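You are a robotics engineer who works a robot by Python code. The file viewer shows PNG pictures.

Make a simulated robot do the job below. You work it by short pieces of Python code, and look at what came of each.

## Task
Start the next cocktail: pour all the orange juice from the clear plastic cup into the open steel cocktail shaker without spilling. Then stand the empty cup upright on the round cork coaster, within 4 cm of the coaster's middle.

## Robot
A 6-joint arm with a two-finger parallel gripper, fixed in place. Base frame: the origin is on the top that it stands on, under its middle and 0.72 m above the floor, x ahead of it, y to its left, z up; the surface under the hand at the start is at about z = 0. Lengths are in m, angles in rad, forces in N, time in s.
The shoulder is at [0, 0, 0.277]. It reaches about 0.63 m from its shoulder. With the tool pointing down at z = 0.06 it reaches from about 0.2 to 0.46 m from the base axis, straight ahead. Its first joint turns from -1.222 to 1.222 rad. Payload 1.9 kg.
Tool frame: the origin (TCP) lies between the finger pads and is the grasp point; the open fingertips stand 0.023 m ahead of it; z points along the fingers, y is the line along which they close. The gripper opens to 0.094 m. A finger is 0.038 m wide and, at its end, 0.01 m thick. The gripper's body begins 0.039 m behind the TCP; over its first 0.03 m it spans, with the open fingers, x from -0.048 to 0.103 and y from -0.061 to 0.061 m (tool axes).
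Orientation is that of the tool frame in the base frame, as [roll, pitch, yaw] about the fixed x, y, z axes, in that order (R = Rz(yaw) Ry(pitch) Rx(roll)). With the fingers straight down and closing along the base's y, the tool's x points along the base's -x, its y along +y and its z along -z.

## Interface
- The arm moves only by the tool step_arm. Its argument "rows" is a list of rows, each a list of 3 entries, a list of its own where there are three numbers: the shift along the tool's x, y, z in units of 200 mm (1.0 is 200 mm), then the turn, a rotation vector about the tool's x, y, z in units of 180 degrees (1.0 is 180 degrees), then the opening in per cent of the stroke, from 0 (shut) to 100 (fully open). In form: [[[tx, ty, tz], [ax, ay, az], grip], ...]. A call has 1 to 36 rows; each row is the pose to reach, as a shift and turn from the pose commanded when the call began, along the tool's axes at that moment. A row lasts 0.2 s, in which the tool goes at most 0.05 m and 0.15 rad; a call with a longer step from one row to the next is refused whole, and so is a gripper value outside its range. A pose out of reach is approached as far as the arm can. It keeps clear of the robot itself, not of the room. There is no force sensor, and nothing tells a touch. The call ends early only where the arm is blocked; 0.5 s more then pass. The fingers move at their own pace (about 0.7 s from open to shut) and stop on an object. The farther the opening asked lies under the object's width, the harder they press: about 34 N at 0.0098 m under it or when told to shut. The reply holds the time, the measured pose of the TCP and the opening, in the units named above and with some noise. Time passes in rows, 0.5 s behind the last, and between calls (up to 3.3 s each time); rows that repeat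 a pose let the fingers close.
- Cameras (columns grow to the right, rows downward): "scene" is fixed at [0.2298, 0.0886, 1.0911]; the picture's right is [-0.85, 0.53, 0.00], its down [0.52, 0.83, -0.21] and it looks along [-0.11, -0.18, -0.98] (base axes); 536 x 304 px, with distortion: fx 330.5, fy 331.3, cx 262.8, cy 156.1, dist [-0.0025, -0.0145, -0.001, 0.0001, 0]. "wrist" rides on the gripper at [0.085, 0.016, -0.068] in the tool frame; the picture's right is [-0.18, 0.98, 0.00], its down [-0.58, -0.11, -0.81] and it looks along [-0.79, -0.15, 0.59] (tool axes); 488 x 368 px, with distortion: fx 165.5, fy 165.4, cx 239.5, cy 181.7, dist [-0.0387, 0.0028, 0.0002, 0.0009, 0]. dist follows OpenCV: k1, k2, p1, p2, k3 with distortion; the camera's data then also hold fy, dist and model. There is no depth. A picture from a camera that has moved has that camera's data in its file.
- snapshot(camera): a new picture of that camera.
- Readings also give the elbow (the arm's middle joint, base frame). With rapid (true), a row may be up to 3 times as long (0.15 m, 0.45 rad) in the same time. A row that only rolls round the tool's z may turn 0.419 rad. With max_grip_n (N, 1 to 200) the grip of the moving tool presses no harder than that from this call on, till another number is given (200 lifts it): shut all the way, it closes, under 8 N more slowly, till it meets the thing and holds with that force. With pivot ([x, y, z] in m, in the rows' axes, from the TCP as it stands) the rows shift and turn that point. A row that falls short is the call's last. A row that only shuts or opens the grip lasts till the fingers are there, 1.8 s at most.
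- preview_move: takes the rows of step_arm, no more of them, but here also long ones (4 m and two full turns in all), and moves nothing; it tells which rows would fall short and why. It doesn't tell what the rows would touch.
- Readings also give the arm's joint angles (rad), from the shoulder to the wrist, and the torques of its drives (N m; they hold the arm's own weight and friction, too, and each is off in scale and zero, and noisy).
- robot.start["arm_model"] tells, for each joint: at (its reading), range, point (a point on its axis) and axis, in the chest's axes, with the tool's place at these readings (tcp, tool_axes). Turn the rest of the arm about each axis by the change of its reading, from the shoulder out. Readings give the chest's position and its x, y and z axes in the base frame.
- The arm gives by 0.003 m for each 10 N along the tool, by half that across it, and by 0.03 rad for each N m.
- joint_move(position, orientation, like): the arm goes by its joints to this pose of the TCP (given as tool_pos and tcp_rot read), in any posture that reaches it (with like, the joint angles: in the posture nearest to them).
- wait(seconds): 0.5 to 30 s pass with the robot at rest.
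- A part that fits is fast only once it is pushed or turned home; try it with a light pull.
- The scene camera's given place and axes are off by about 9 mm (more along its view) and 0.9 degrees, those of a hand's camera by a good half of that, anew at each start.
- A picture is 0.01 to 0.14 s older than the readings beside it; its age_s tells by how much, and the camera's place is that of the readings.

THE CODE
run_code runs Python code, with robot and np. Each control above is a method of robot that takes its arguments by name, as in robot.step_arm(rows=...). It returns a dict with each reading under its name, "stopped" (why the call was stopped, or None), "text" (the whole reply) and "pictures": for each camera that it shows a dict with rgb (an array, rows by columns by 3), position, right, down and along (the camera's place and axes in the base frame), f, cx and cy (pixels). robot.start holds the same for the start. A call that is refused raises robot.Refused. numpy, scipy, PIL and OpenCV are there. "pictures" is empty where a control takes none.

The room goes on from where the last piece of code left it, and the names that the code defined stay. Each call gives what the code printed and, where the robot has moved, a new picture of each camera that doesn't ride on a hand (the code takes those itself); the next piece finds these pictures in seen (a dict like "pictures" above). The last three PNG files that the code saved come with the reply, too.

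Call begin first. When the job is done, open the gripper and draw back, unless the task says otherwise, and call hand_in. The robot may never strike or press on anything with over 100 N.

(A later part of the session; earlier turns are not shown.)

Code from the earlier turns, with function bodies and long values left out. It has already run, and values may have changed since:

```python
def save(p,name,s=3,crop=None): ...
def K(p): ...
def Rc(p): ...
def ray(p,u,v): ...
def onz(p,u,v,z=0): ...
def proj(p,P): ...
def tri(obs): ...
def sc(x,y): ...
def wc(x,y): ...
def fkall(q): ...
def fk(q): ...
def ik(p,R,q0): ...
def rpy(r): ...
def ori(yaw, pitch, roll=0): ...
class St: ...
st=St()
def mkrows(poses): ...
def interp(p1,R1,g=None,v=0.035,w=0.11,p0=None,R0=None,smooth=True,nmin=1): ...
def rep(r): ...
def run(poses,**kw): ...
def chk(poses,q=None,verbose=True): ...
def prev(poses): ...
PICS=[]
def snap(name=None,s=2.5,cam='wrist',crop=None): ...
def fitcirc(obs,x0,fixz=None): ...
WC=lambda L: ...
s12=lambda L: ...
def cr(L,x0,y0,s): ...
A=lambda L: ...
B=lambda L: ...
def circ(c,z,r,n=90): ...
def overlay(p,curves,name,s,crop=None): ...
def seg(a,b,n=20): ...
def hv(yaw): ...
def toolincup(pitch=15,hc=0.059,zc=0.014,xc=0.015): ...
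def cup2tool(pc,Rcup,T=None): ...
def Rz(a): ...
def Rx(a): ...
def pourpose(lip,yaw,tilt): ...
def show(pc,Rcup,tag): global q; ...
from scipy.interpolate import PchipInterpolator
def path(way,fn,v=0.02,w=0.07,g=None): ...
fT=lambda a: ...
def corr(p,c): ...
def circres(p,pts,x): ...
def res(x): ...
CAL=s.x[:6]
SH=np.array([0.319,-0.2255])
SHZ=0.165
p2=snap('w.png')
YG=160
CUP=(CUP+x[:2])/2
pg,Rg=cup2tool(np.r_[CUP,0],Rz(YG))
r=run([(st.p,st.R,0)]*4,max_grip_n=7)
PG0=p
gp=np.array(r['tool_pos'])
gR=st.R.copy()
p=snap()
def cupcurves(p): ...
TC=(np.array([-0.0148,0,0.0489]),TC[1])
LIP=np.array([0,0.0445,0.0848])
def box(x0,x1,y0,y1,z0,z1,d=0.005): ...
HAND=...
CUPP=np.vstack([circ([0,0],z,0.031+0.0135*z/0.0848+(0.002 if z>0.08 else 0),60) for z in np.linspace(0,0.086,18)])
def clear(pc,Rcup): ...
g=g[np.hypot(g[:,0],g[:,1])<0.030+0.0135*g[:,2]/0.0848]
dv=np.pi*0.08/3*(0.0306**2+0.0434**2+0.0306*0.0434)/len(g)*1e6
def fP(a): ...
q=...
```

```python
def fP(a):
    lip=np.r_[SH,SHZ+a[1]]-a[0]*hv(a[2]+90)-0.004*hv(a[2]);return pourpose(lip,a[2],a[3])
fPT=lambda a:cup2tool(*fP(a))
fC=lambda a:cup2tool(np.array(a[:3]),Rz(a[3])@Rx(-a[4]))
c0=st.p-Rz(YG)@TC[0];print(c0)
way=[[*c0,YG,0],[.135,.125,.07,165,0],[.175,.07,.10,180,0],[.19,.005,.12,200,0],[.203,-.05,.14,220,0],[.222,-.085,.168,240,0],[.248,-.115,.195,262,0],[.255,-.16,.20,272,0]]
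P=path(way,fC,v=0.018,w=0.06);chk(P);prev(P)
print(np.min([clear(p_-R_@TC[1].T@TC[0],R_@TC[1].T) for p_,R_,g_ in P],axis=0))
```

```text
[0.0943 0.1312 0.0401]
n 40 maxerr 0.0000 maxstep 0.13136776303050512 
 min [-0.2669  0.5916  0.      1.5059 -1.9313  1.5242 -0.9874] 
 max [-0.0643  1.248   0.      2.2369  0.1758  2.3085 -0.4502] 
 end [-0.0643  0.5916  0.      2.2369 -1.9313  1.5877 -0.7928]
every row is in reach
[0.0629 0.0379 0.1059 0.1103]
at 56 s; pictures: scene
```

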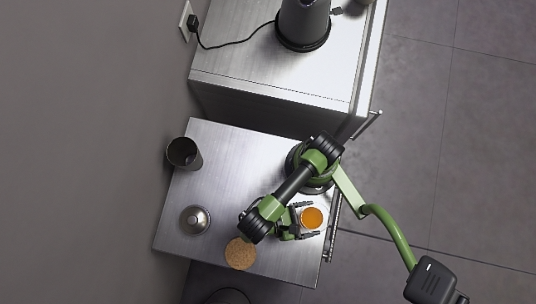

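```python
run(path(way[:5],fC,v=0.016,w=0.055));snap('w1.png',2)
run(path(way[4:],fC,v=0.016,w=0.055));p=snap()
overlay(corr(p,CAL),cupcurves(p)+[circ(SH,SHZ,0.0444)],'a.png',4.5,(120,40,390,280))
```

```text
t 61.2 pos [0.2158, -0.0398, 0.1874] gap 0.078 err [ 0.0015  0.0007 -0.0015] [ 0.0028 -0.0015 -0.003 ] 
  q [-0.185  0.988  0.     1.663 -1.251  2.161 -0.99 ] tq [-0.41, -6.99, -0.09, -0.54, -0.31, 0.48, -0.05] stopped None
t 66.1 pos [0.2563, -0.1448, 0.2483] gap 0.078 err [ 0.0018  0.0004 -0.0006] [ 0.0009  0.0036 -0.0012] 
  q [-0.068  0.599  0.     2.229 -1.927  1.588 -0.798] tq [0.39, -5.8, -0.01, -1.01, -0.41, 0.63, 0.04] stopped None
at 66 s; pictures: scene, w1.png, a.png
```

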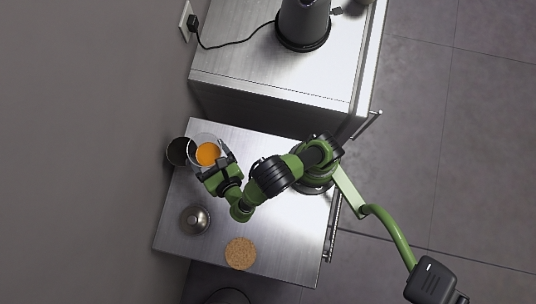

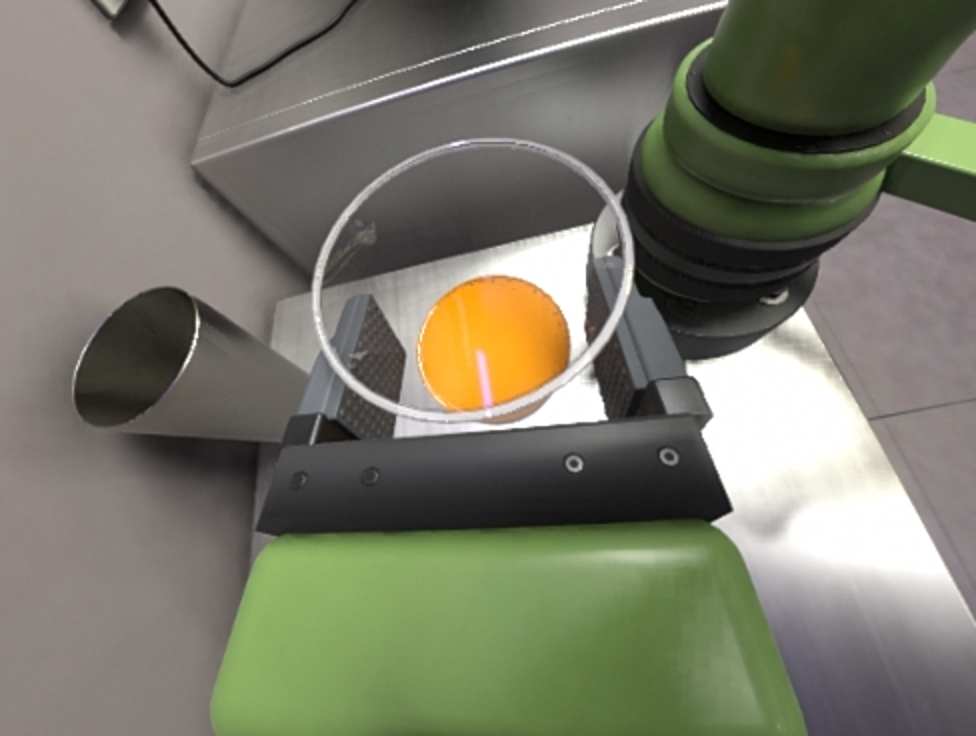

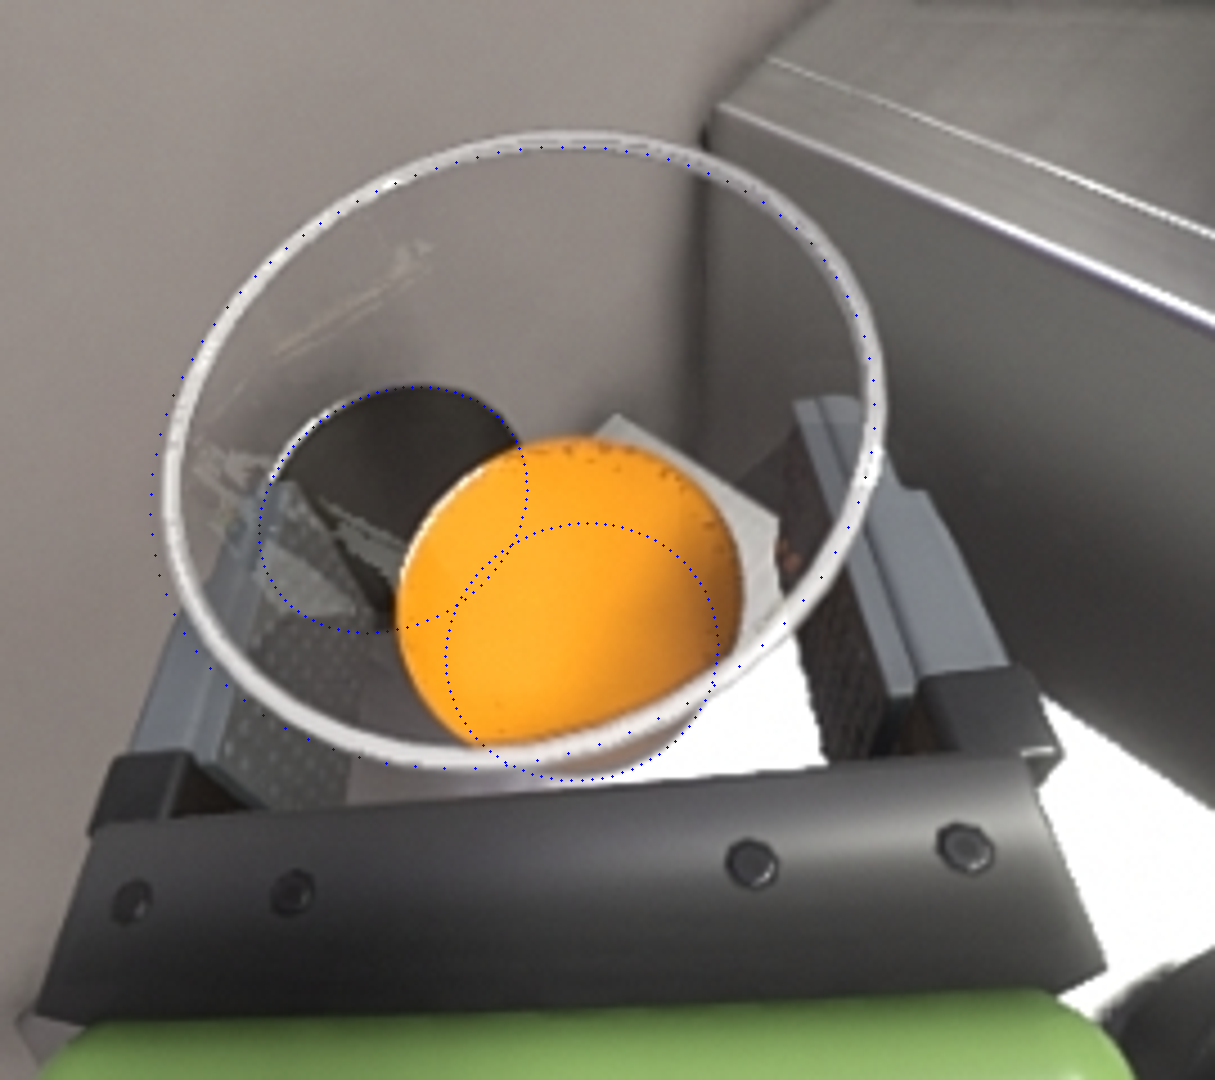

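```python
a0=[.016,.066,286,40]
P1=interp(*fPT([.035,.092,279,20]),v=0.012,w=0.045)
pc1,R1=fP([.035,.092,279,20]);pc2,R2=fP(a0)
P=path([[.255,-.16,.20,272,0],[*pc1,279,20],[*pc2,286,40]],fC,v=0.012,w=0.045);chk(P)
print(np.min([clear(p_-R_@TC[1].T@TC[0],R_@TC[1].T) for p_,R_,g_ in P],axis=0))
run(P);p=snap()
def lipline(p):
    Rt=rpy(p['tr']);tp=np.array(p['tp']);Rcup=Rt@TC[1].T;pc=tp-Rcup@TC[0];L=pc+Rcup@LIP;print('lip',L,L[:2]-SH)
    return [seg(L,[L[0],L[1],SHZ],15)]
overlay(corr(p,CAL),cupcurves(p)+[circ(SH,SHZ,0.0444)]+lipline(p),'a.png',3.5,(30,40,390,300))
snap('s.png',9,'scene',(140,110,260,230))
```

```text
n 23 maxerr 0.0000 maxstep 0.05284833333211569 
 min [-0.0635  0.5818  0.      2.2376 -2.3909  1.5114 -1.3197] 
 max [ 0.2873  0.6807  0.      2.3689 -1.9321  1.5873 -0.7929] 
 end [ 0.2797  0.6807  0.      2.3132 -2.3909  1.5701 -1.3197]
[0.0166 0.0299 0.044  0.1655]
t 70.8 pos [0.2458, -0.2265, 0.2312] gap 0.078 err [ 0.0023  0.0011 -0.0009] [ 0.0015  0.0008 -0.0008] 
  q [ 0.276  0.684  0.     2.309 -2.388  1.567 -1.319] tq [0.1, -5.43, -0.04, -1.29, -0.21, 0.92, -0.05] stopped None
lip [ 0.3048 -0.225   0.2301] [-0.0142  0.0005]
at 71 s; pictures: scene, a.png, s.png
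```

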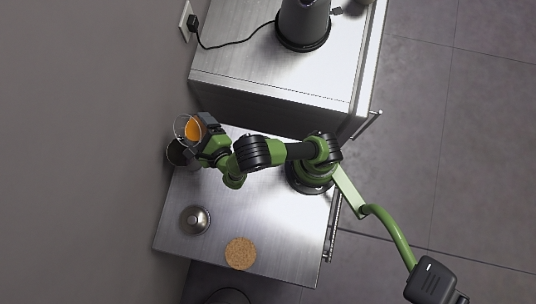

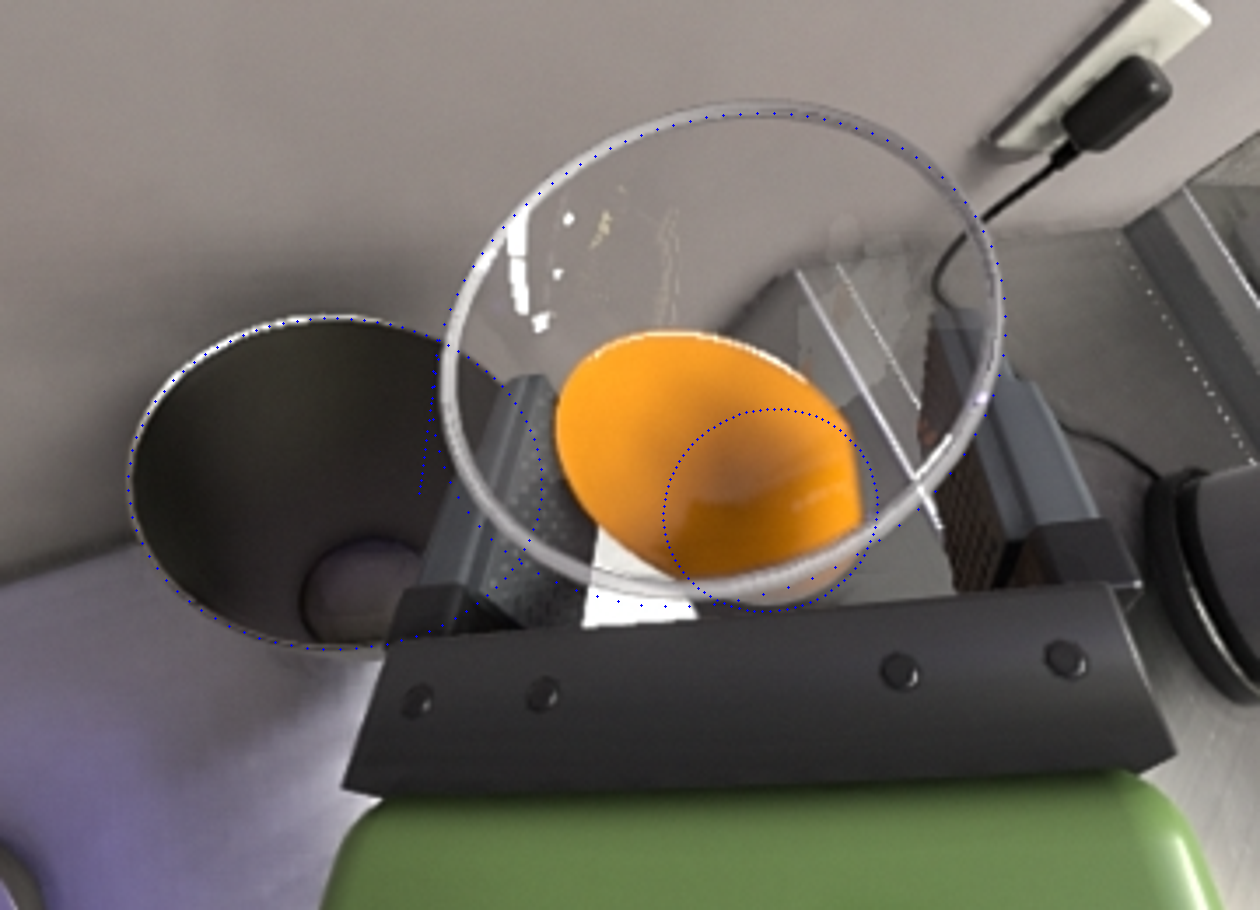

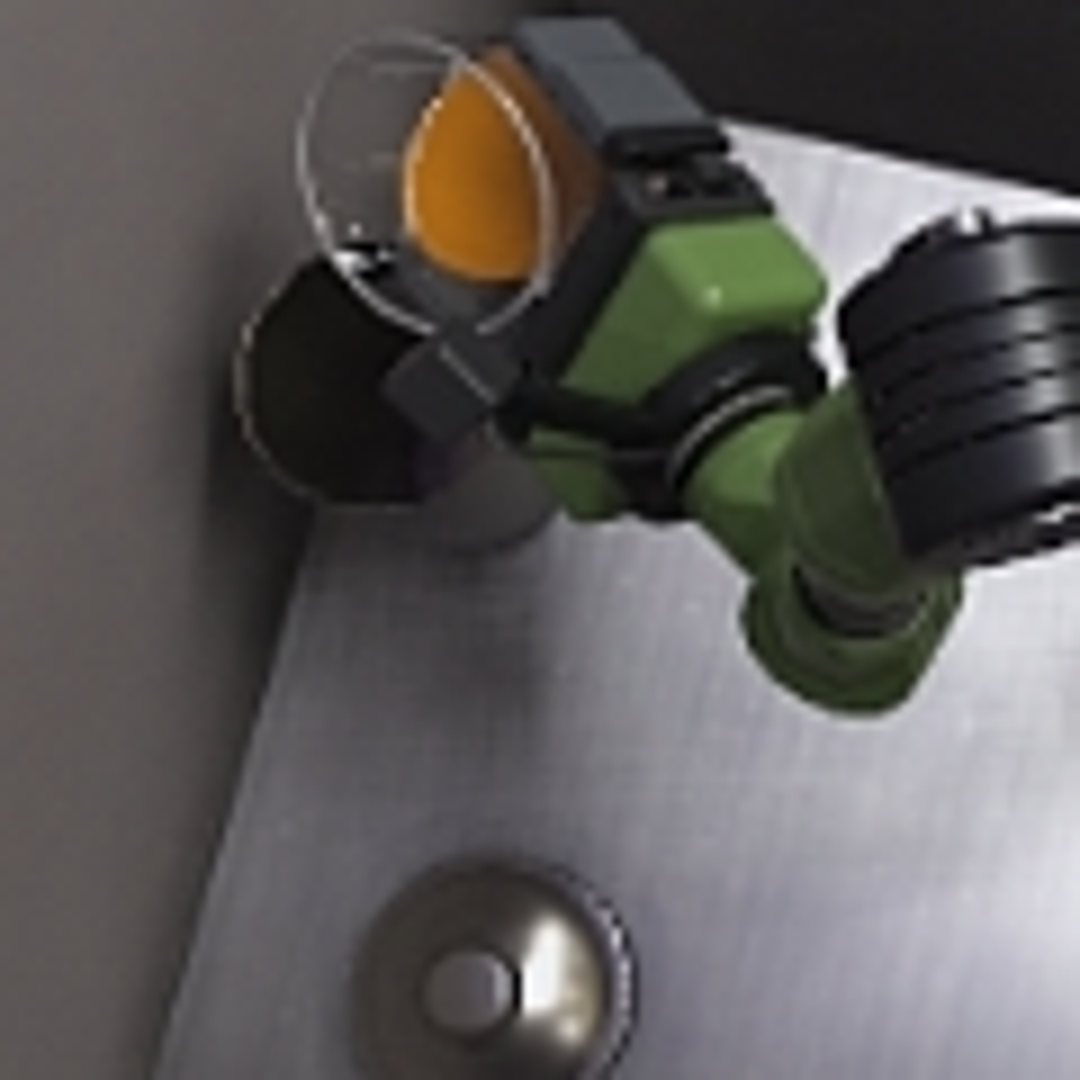

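```python
T=np.array([[.016,.066,286,40],[.010,.053,287.5,52],[.009,.041,289.5,65],[.009,.033,291,75],[.008,.028,292,85],[.007,.028,293.5,100],[.005,.029,295,116]])
spT=PchipInterpolator(T[:,3],T)
steps=np.array([0.6,1.5,2.2,2.4,2.4,2.2]+[2.0]*18+[2.2,2.5,2.8,3,3,3,3,3,2.6,2,1.2,0.4]);tl=40+np.cumsum(steps)*76/steps.sum();print(tl.round(1))
PP=[(*fPT(spT(t)),0) for t in tl];chk(PP);prev(PP)
print(np.min([clear(*fP(spT(t))) for t in tl],axis=0))
```

```text
[ 40.6  42.1  44.3  46.7  49.1  51.3  53.3  55.3  57.3  59.3  61.3  63.3  65.3  67.3  69.3  71.3  73.3  75.3  77.3  79.3  81.3  83.3  85.3  87.3  89.5  92.
  94.8  97.8 100.8 103.8 106.8 109.8 112.4 114.4 115.6 116. ]
n 36 maxerr 0.0000 maxstep 0.06141502401525756 
 min [ 0.2007  0.6829  0.      2.1215 -2.6363  1.5726 -2.8114] 
 max [ 0.2786  0.8597  0.      2.3105 -2.3854  1.9829 -1.3317] 
 end [ 0.2007  0.8597  0.      2.1215 -2.6363  1.9829 -2.8114]
every row is in reach
[0.0113 0.0256 0.015  0.1709]
at 71 s; pictures: scene
```

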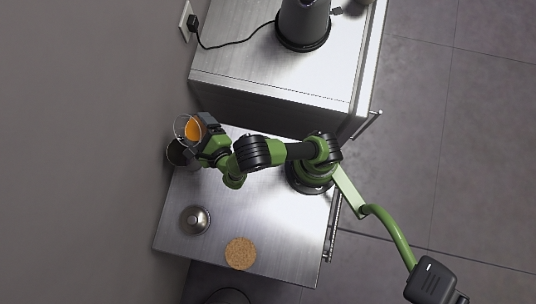

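```python
run(PP);p=snap('w1.png')
rep(robot.wait(seconds=4));p=snap('w2.png');lipline(p)
snap('s.png',9,'scene',(140,110,260,230))
```

```text
t 78.5 pos [0.2959, -0.215, 0.2504] gap 0.0779 err [0.0009 0.001  0.0007] [ 0.0003  0.0028 -0.0059] 
  q [ 0.197  0.864  0.     2.114 -2.628  1.983 -2.817] tq [-0.33, -6.83, -0.08, -1.41, -0.06, 0.56, -0.02] stopped None
t 83.0 pos [0.2959, -0.215, 0.2505] gap 0.0779 err [0.0009 0.001  0.0008] [ 0.0003  0.0028 -0.0059] 
  q [ 0.197  0.864  0.     2.114 -2.628  1.983 -2.819] tq [0.03, -6.31, -0.03, -1.21, -0.13, 0.64, 0.02] stopped None
lip [ 0.3135 -0.2231  0.1947] [-0.0055  0.0024]
at 83 s; pictures: scene, w1.png, w2.png, s.png
```

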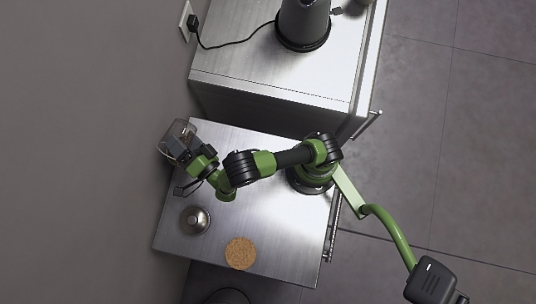

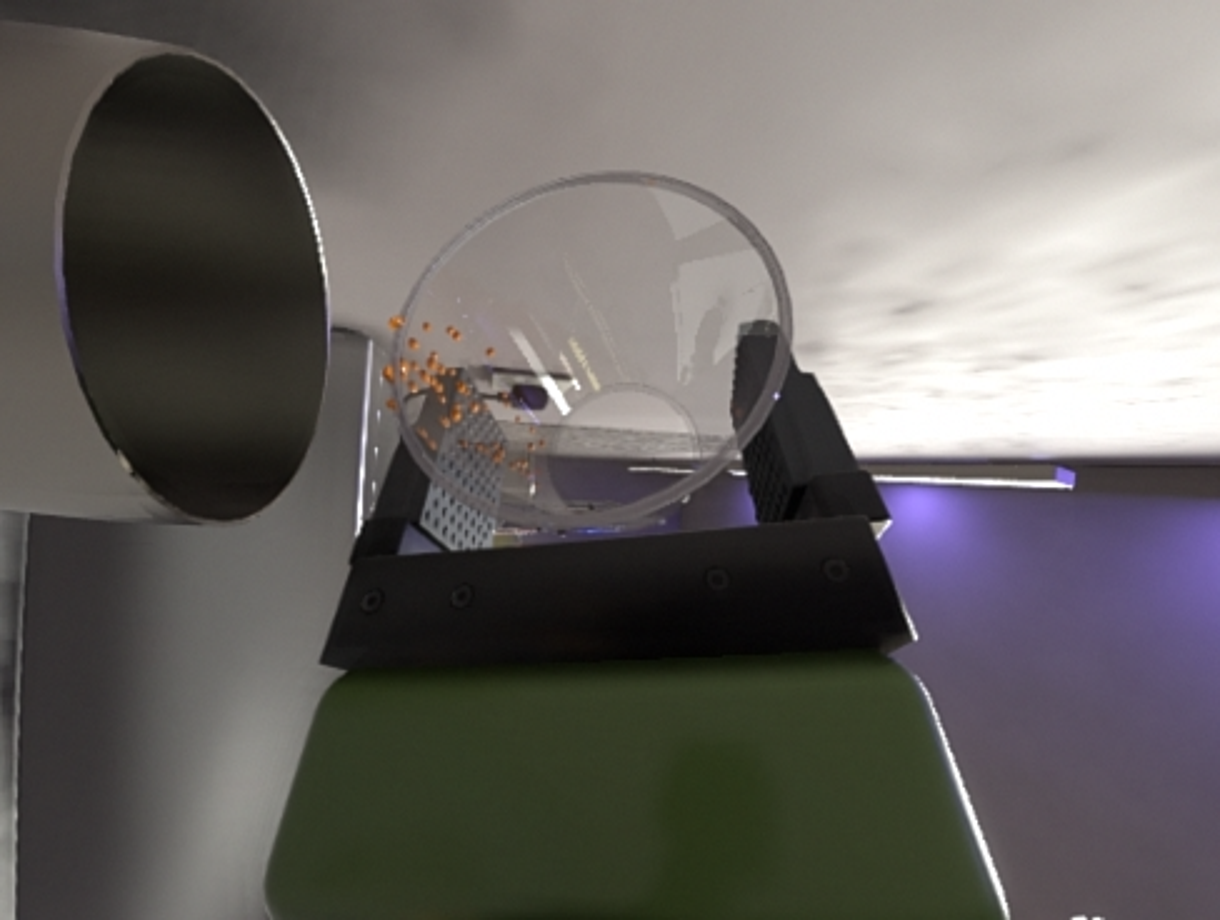

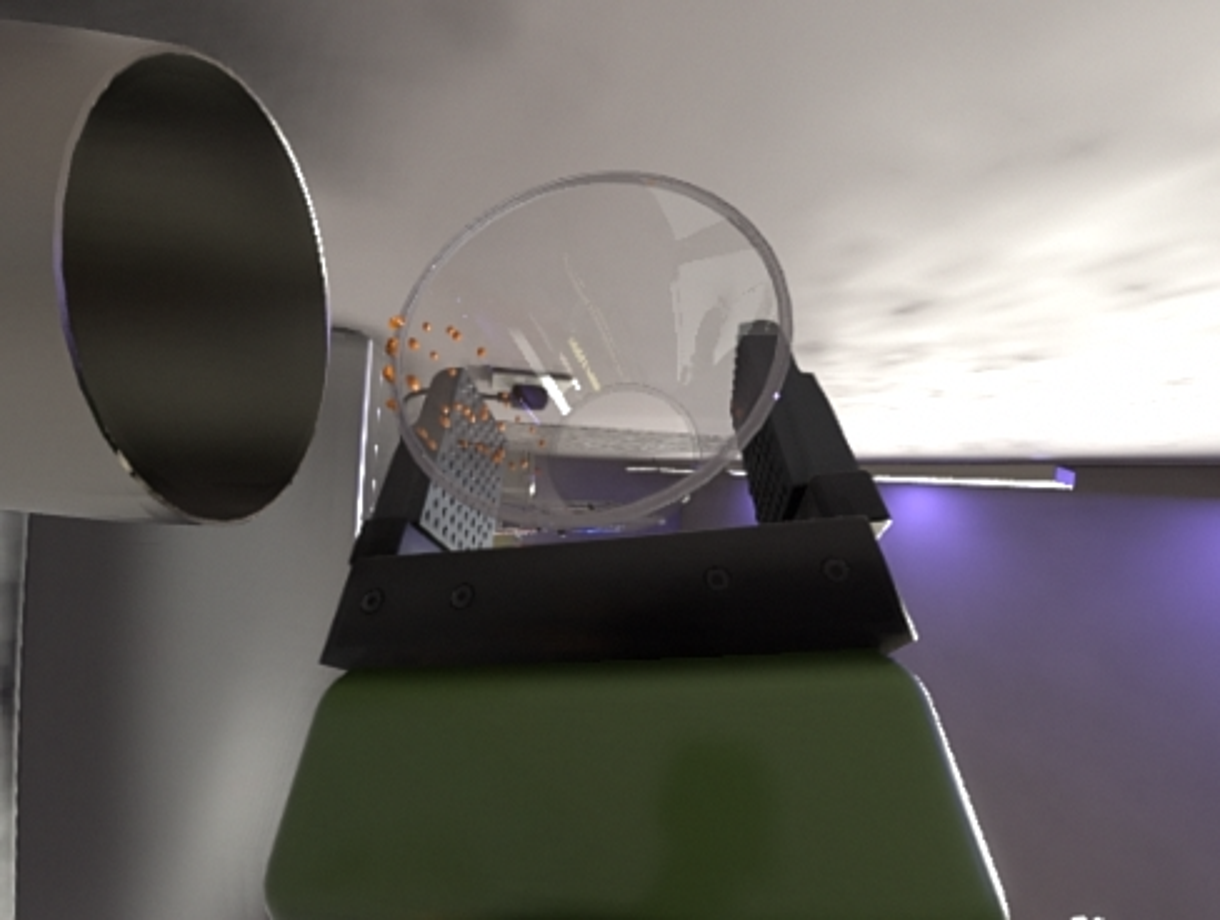

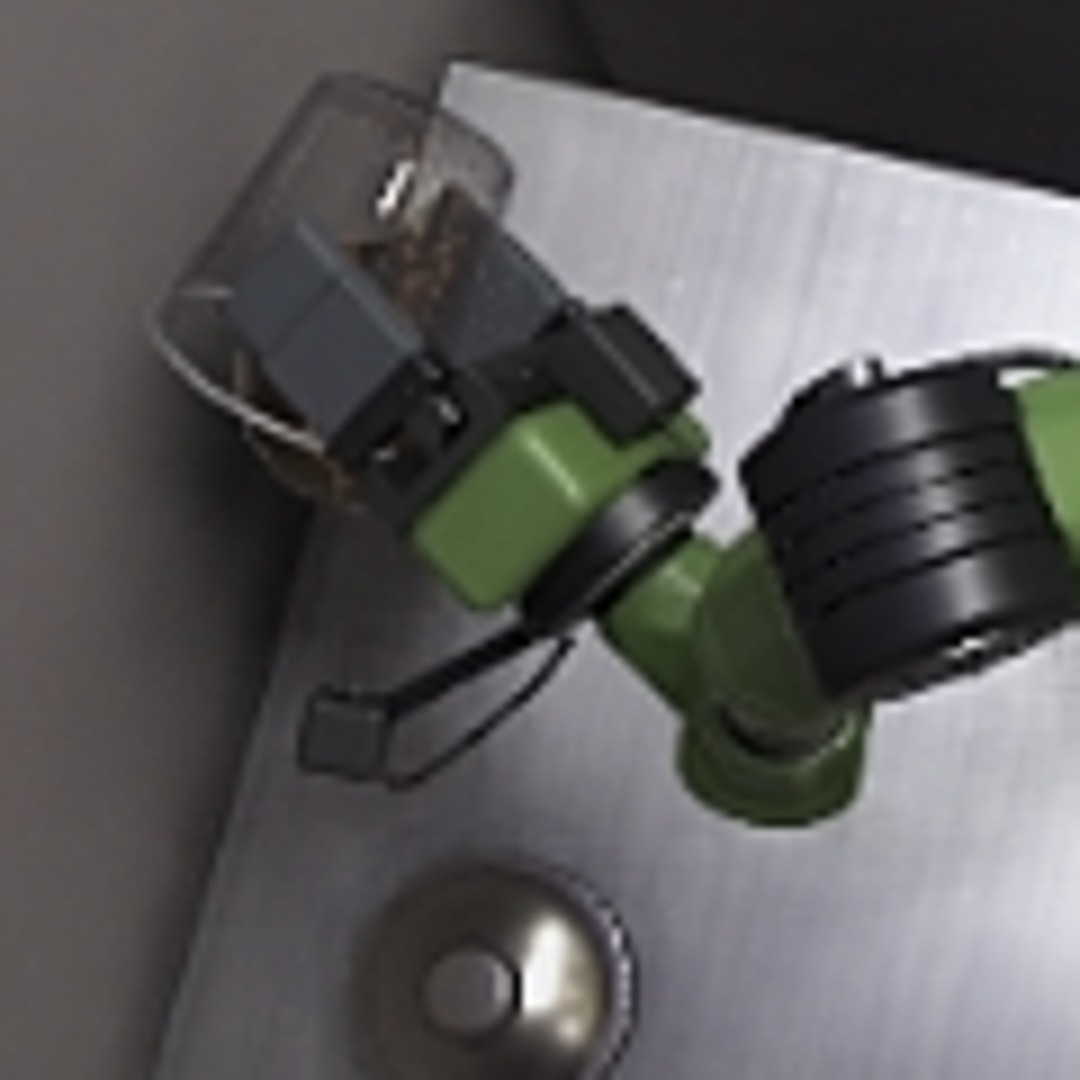

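```python
rep(robot.wait(seconds=8))
p0,R0=st.p.copy(),st.R.copy();u=np.array([0,0,1.])
run([(p0+u*h,R0,0) for h in (0.006,0.014,0.018,0.002,0.002,0.010,0.018,0.002,0.002,0.0)])
rep(robot.wait(seconds=5));p=snap('w2.png',5,crop=(100,40,340,240))
```

```text
t 91.0 pos [0.2959, -0.215, 0.2505] gap 0.0779 err [0.0009 0.001  0.0008] [ 0.0003  0.0028 -0.0059] 
  q [ 0.197  0.864  0.     2.114 -2.628  1.983 -2.819] tq [-0.01, -6.34, -0.02, -1.18, -0.12, 0.65, 0.03] stopped None
t 93.4 pos [0.2954, -0.2157, 0.2482] gap 0.0779 err [ 0.0004  0.0003 -0.0015] [ 0.0003  0.0028 -0.0059] 
  q [ 0.197  0.867  0.     2.114 -2.628  1.984 -2.817] tq [0.01, -5.93, -0.08, -1.41, -0.17, 0.72, 0.06] stopped None
t 98.4 pos [0.2954, -0.2157, 0.248] gap 0.0779 err [ 0.0004  0.0003 -0.0017] [ 0.0003  0.0028 -0.0059] 
  q [ 0.197  0.867  0.     2.114 -2.628  1.984 -2.817] tq [0.02, -6.32, -0.06, -1.2, -0.12, 0.64, 0.0] stopped None
at 98 s; pictures: scene, w2.png
```

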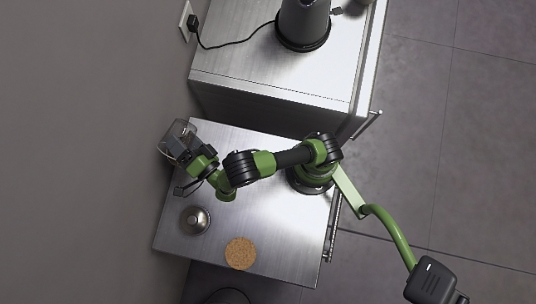

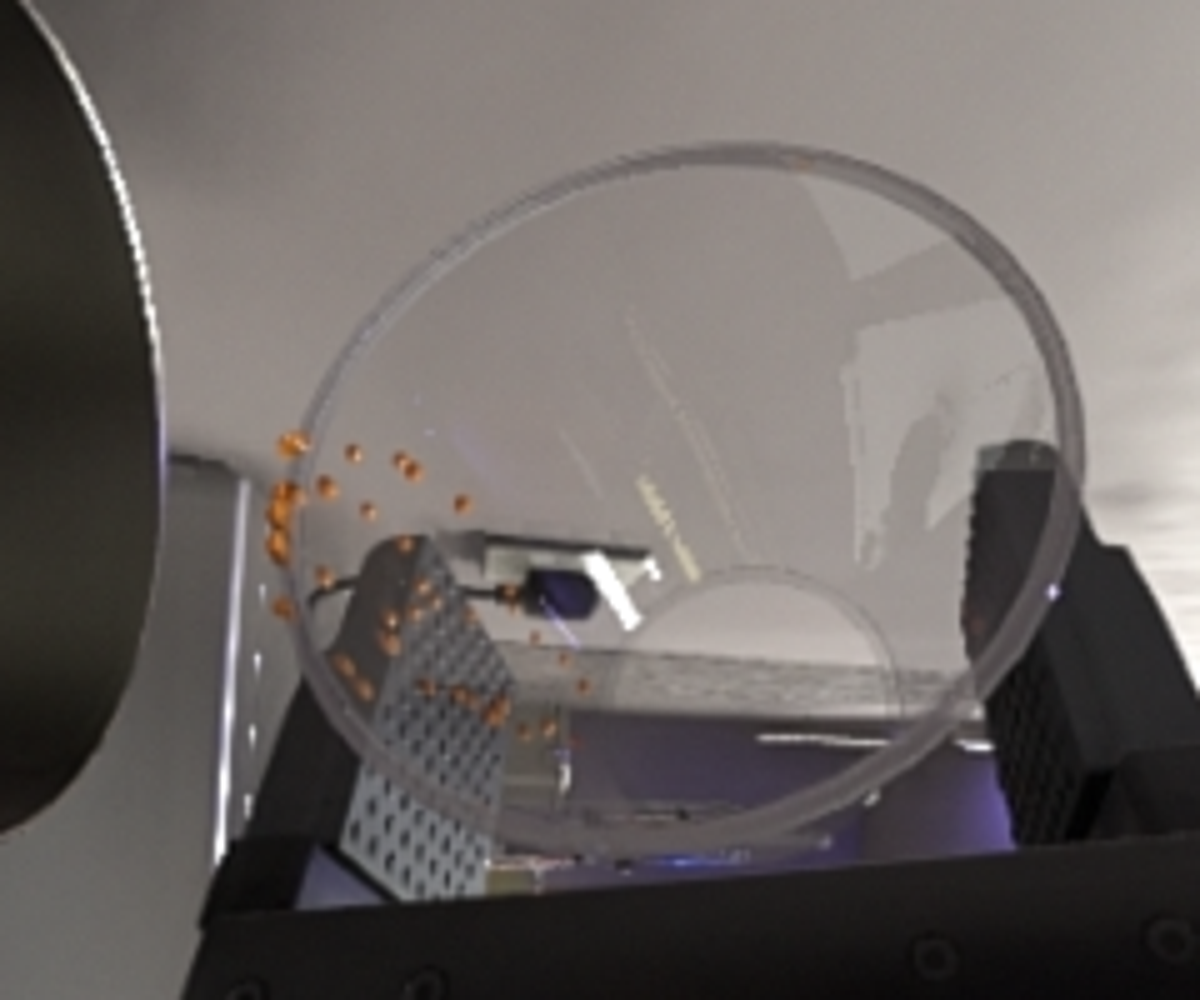

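```python
tb=116-76*(1-np.cos(np.pi*np.arange(1,23)/22))/2
run([(*fPT(spT(t)+np.array([0,0.003,0,0])),0) for t in tb]);p=snap('w1.png')
pc2,R2=fP(np.array(a0)+[0,0.003,0,0])
P=path([[*pc2,286,40],[*pc1,279,20],[.255,-.16,.20,272,0]],fC,v=0.015,w=0.06);run(P)
P=path([[.255,-.16,.20,272,0],[.248,-.115,.195,262,0],[.235,-.09,.18,245,0]],fC,v=0.02,w=0.07);run(P)
snap('w2.png');snap('s.png',8,'scene',(140,110,280,280))
```

```text
t 102.9 pos [0.2456, -0.226, 0.2335] gap 0.0779 err [ 0.0021  0.0016 -0.0016] [-0.0013  0.0062  0.0035] 
  q [ 0.274  0.674  0.     2.313 -2.386  1.569 -1.332] tq [0.44, -5.91, -0.03, -0.9, -0.04, 0.66, 0.04] stopped None
t 106.9 pos [0.256, -0.1442, 0.2478] gap 0.0779 err [ 0.0015  0.001  -0.0011] [-0.0011  0.0017 -0.0015] 
  q [-0.066  0.597  0.     2.232 -1.929  1.592 -0.796] tq [-0.43, -4.73, -0.05, -1.41, -0.31, 0.71, 0.03] stopped None
t 109.2 pos [0.2419, -0.076, 0.2278] gap 0.0779 err [ 0.0006  0.0006 -0.0011] [ 0.0002  0.0004 -0.0044] 
  q [-0.222  0.803  0.     1.852 -1.522  1.983 -1.033] tq [0.42, -5.59, -0.1, -1.3, -0.3, 0.54, -0.05] stopped None
at 109 s; pictures: scene, w1.png, w2.png, s.png
```

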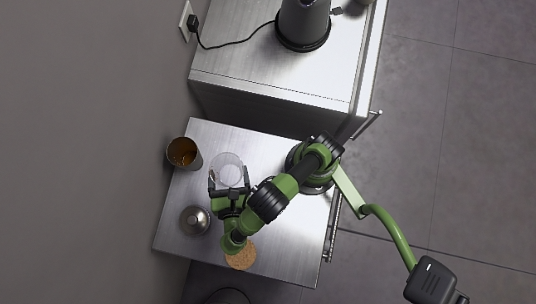

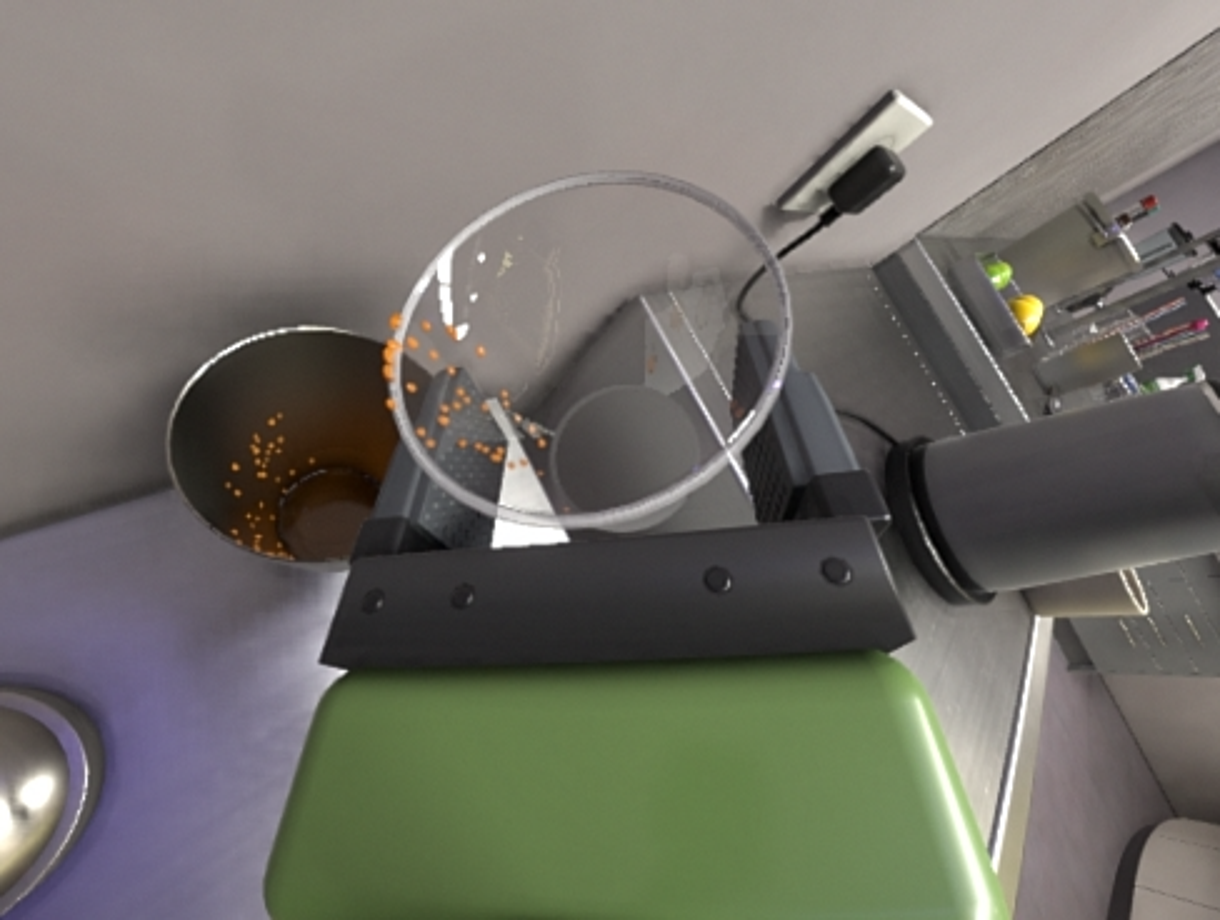

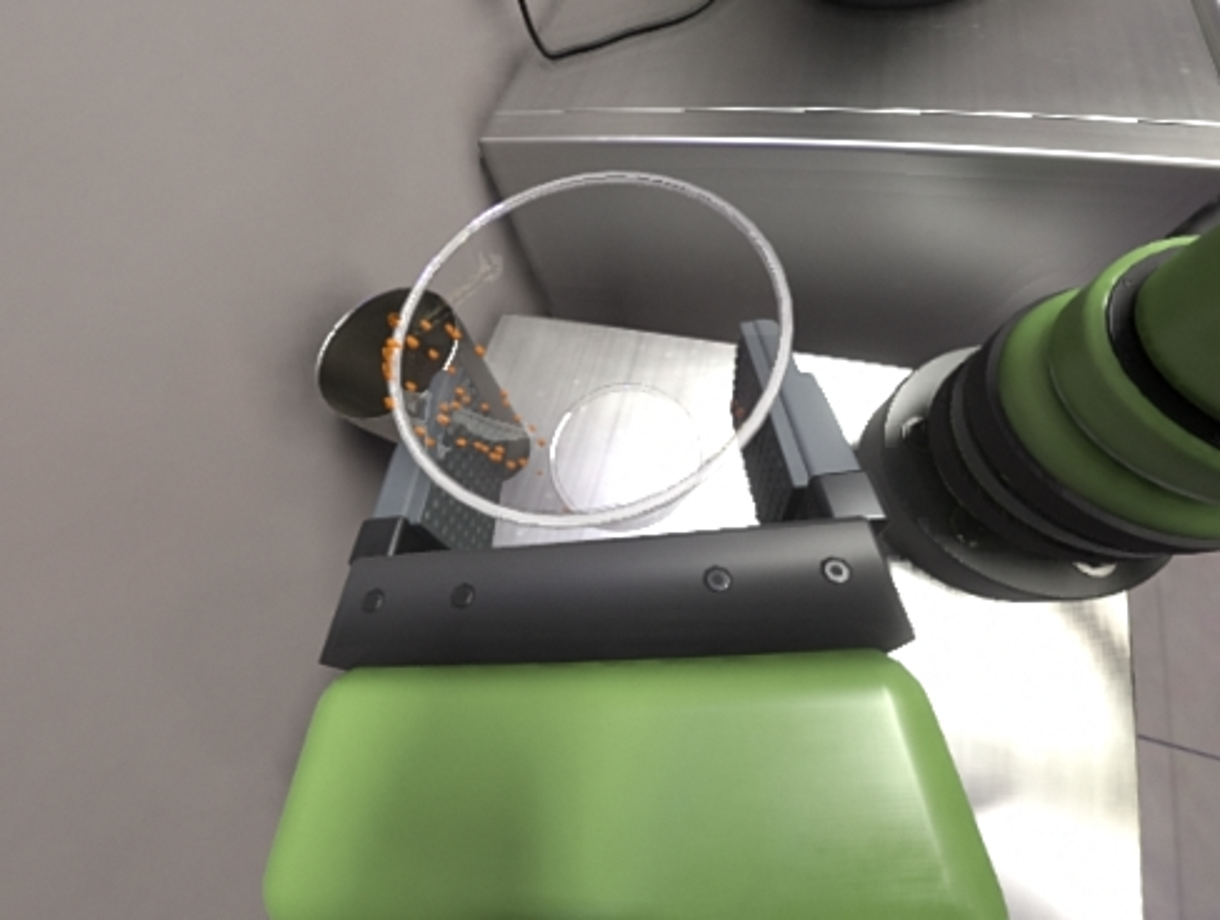

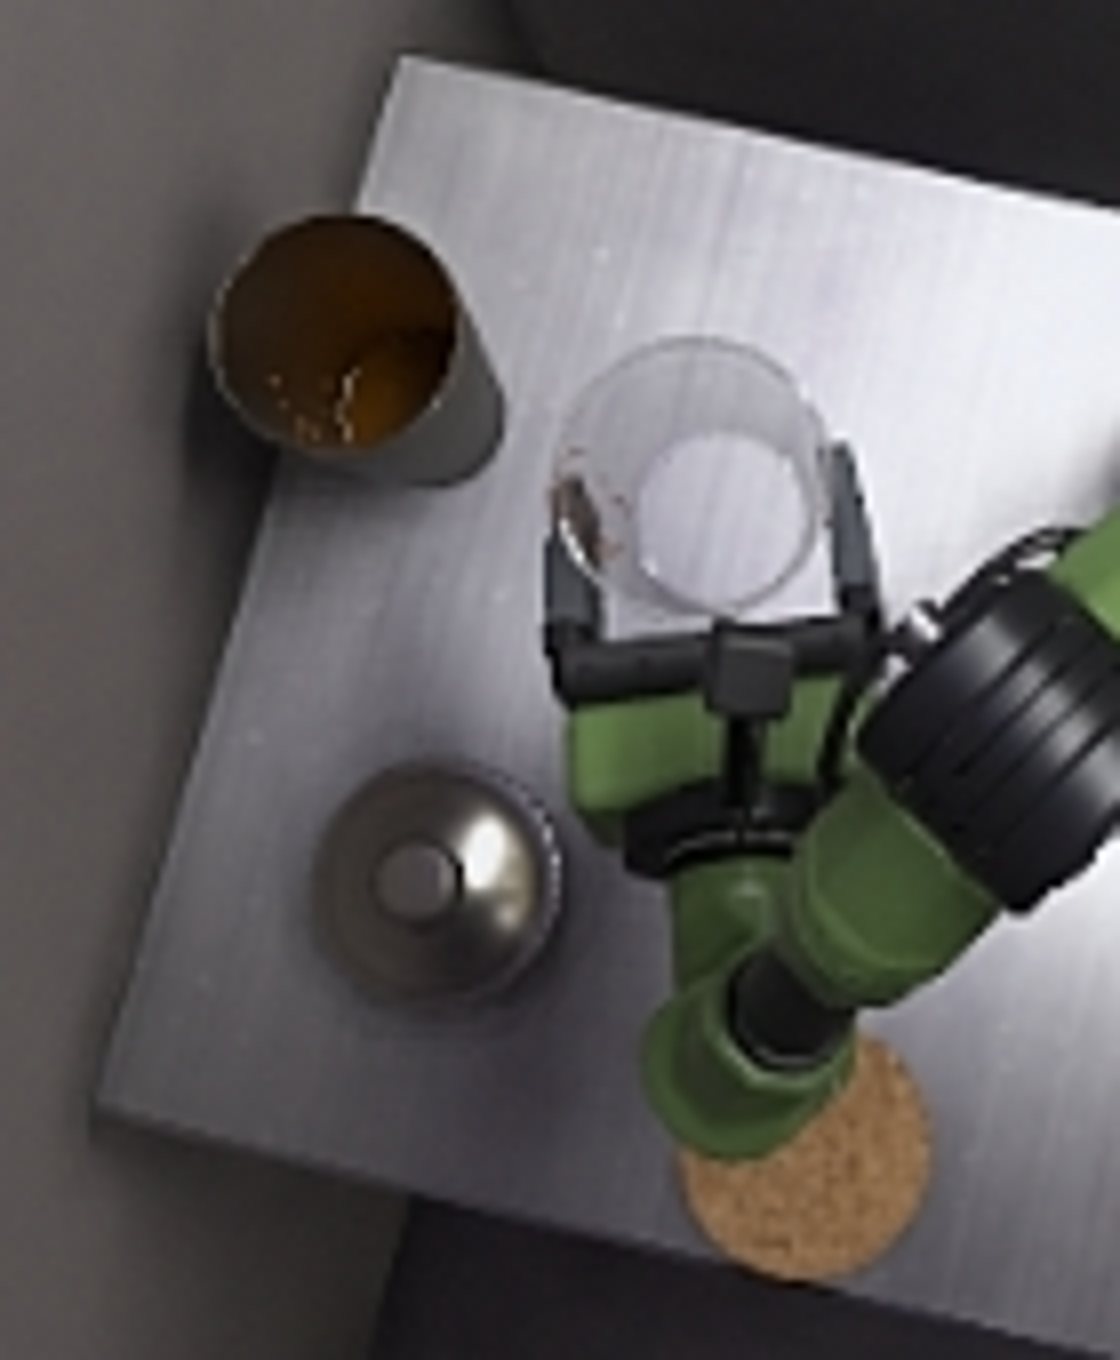

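```python
co0=WC([(668,185),(675,155),(700,133),(725,127),(750,138),(762,165),(755,198),(730,222),(705,229),(680,215)])
co1=WC([(677,430),(685,400),(705,380),(735,373),(757,377),(684,457),(705,476),(735,482),(765,473)])
co4=WC([(905,554),(950,574),(995,615),(1022,665),(1036,720),(1030,770),(1005,812)])
co5=WC([(940,708),(990,714),(1050,740),(1110,785),(1160,845),(1192,910)])
print(fitcirc([(corr(PICS[0],CAL),co0),(corr(PICS[1],CAL),co1),(corr(PICS[4],CAL),co4),(corr(p2,CAL),co5)],[.337,.112,.005,.05]))
CO=fitcirc([(corr(PICS[0],CAL),co0),(corr(PICS[1],CAL),co1),(corr(PICS[4],CAL),co4),(corr(p2,CAL),co5)],[.337,.112,.005,.05])[0]
YP=62
way2=[[.235,-.09,.18,245,0],[.203,-.05,.15,220,0],[.19,.005,.13,200,0],[.18,.07,.12,175,0],[.20,.125,.115,140,0],[.26,.135,.11,100,0],[.315,.12,.09,72,0],[*CO[:2],.06,YP,0]]
P=path(way2,fC,v=0.025,w=0.085);qs=chk(P);prev(P)
W_=np.array([p_-0.167*R_[:,2] for p_,R_,g_ in P]);print(W_[::4])
pf,Rf=fC([*CO[:2],.005,YP,0]);print(chk([(pf,Rf,0),(pf-0.07*hv(YP),Rf,0)],qs[-1]))
```

```text
(array([0.3388, 0.1101, 0.003 , 0.0503]), np.float64(0.4517821159619197))
n 44 maxerr 0.0000 maxstep 0.09404188193782204 
 min [-0.2212  0.7967  0.      1.523  -1.5207  1.5554 -1.0288] 
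 max [ 0.18    1.168   0.      2.0672  1.4296  2.3529 -0.295 ] 
 end [ 0.1751  1.168   0.      2.0265  1.4296  1.5809 -0.5197]
would fall short: row 34 (row 34: joint 5 at its end (1 is at the shoulder); short by 0.017 m and 4.957 rad; another posture of the arm reaches the last pose)
[[ 0.3095  0.0696  0.272 ]
 [ 0.3206  0.067   0.2598]
 [ 0.3422  0.0627  0.2378]
 [ 0.3569  0.0646  0.2204]
 [ 0.3561  0.0571  0.2127]
 [ 0.3495  0.0378  0.2094]
 [ 0.3338  0.01    0.207 ]
 [ 0.3134 -0.0206  0.205 ]
 [ 0.2913 -0.0381  0.2022]
 [ 0.2686 -0.0472  0.1921]
 [ 0.2568 -0.0461  0.1615]]
n 2 maxerr 0.0000 maxstep 0.2722156251436047 
 min [ 0.1751  1.3836  0.      1.8654  1.1917  1.5732 -0.6387] 
 max [ 0.4474  1.3845  0.      1.9258  1.4326  1.604  -0.582 ] 
 end [ 0.4474  1.3845  0.      1.9258  1.1917  1.5732 -0.6387]
[[ 0.1751  1.3836  0.      1.8654  1.4326  1.604  -0.582 ]
 [ 0.4474  1.3845  0.      1.9258  1.1917  1.5732 -0.6387]]
at 109 s; pictures: scene
```

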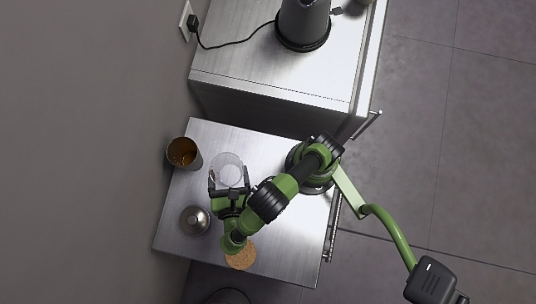

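```python
def safe(P):
    t=robot.preview_move(rows=mkrows(P))['text'];print(t)
    assert 'every row' in t
    return run(P)
safe(path(way2[:5],fC,v=0.022,w=0.075))
safe(path(way2[4:],fC,v=0.022,w=0.075))
p=snap();overlay(corr(p,CAL),cupcurves(p)+[circ(CO[:2],CO[2],CO[3])],'a.png',4,(100,40,400,280))
snap('s.png',8,'scene',(160,160,300,300))
```

```text
every row is in reach
t 115.5 pos [0.2127, 0.1156, 0.163] gap 0.0779 err [ 0.0014  0.0001 -0.0009] [0.0006 0.0034 0.0009] 
  q [-0.037  1.056  0.     1.689  0.058  1.969 -0.384] tq [0.47, -6.07, -0.04, -0.48, 0.37, 0.73, 0.04] stopped None
every row is in reach
t 120.7 pos [0.3328, 0.0966, 0.108] gap 0.0779 err [ 0.0009 -0.0004 -0.0009] [ 0.0001  0.0022 -0.0038] 
  q [ 0.173  1.171  0.     2.023  1.435  1.578 -0.517] tq [-0.43, -6.08, -0.06, -0.2, 0.06, 0.86, -0.05] stopped None
at 121 s; pictures: scene, a.png, s.png
```

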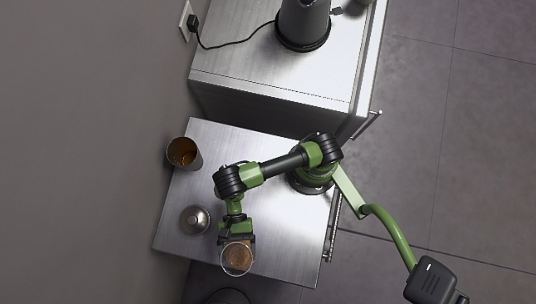

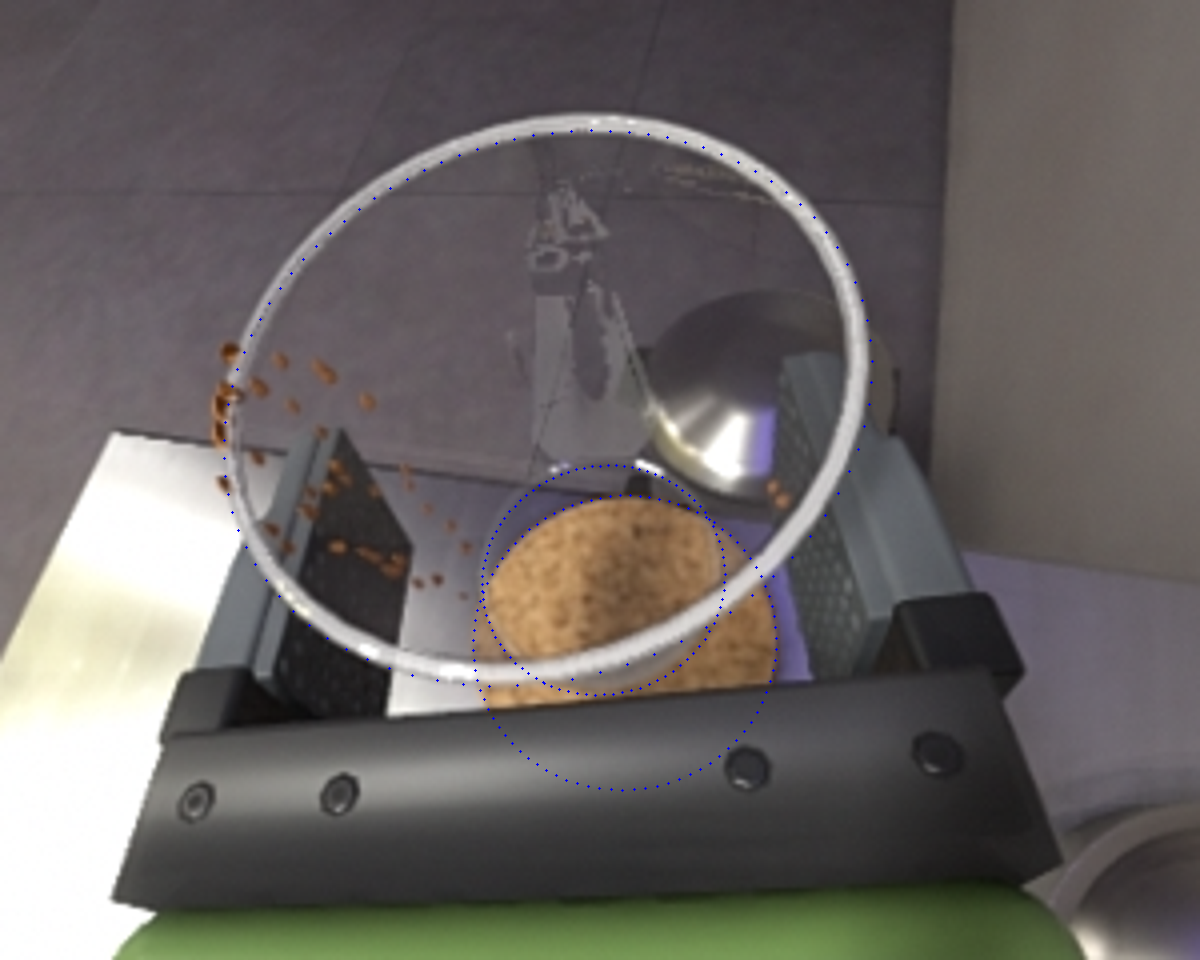

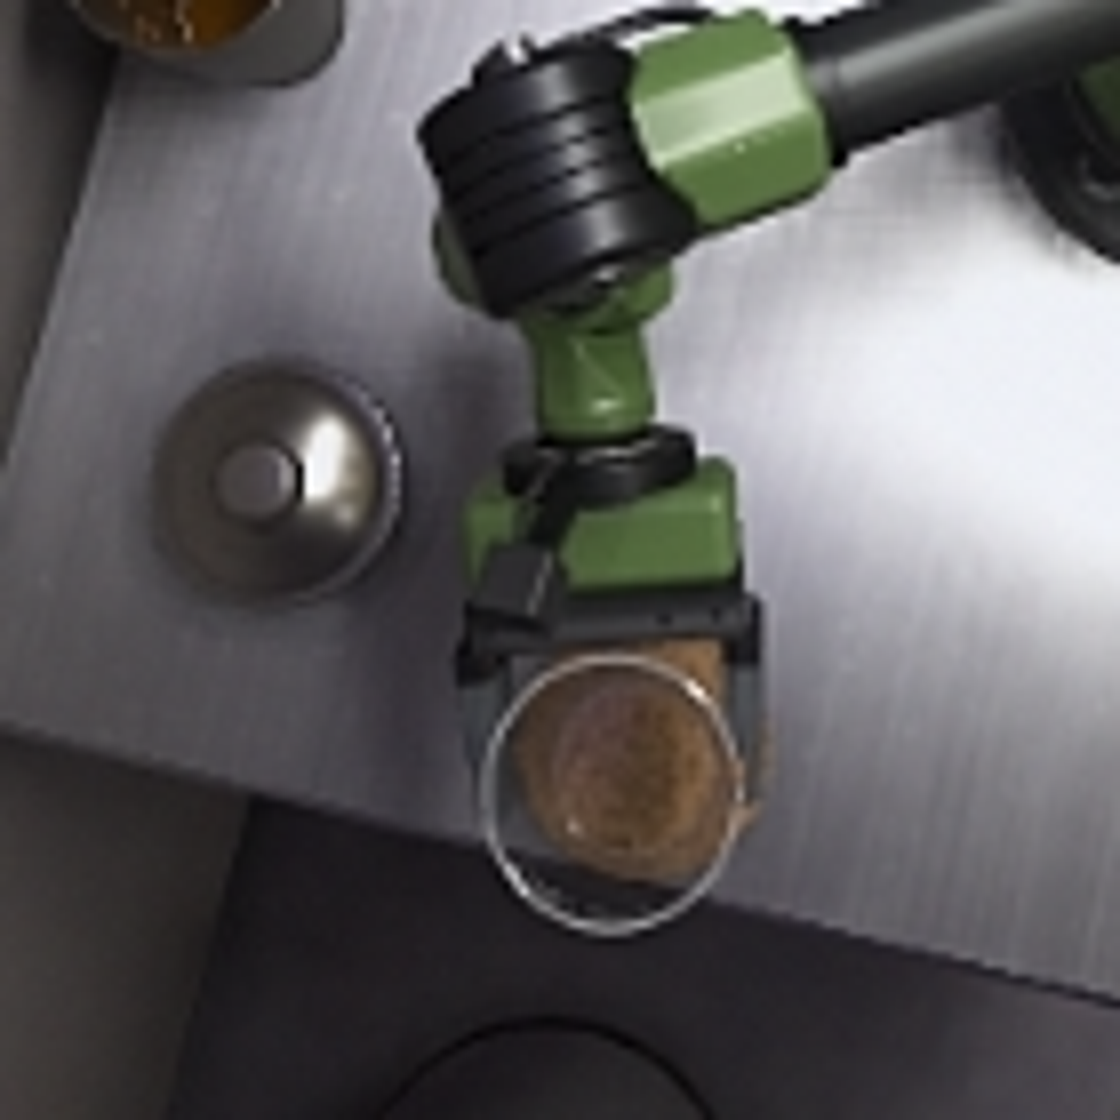

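```python
CP=CO[:2]-0.002*hv(YP)[:2]-[0.001,0]
run(interp(*fC([*CP,.012,YP,0]),v=0.012))
p=snap();overlay(corr(p,CAL),cupcurves(p)+[circ(CO[:2],CO[2],CO[3])],'a.png',4,(100,40,400,280))
PA=p
def rimpos(p):
    g=p['rgb'].astype(float).mean(2)
    def c(v,i0):
        v=v-np.median(v);v=np.maximum(v-0.3*v.max(),0);return round(i0+(v*np.arange(len(v))).sum()/v.sum(),2)
    return c(g[60:82,240:256].mean(1),60),c(g[128:134,305:325].mean(0),305)
print(rimpos(PG0),rimpos(p))
```

```text
t 122.5 pos [0.3303, 0.0959, 0.0591] gap 0.0779 err [ 0.0004  0.0006 -0.0018] [ 0.0001  0.0022 -0.0038] 
  q [ 0.178  1.36   0.     1.892  1.433  1.602 -0.581] tq [-0.08, -6.13, -0.04, -0.32, 0.0, 0.78, -0.05] stopped None
(np.float64(69.92), np.float64(313.99)) (np.float64(70.41), np.float64(314.11))
at 122 s; pictures: scene, a.png
```

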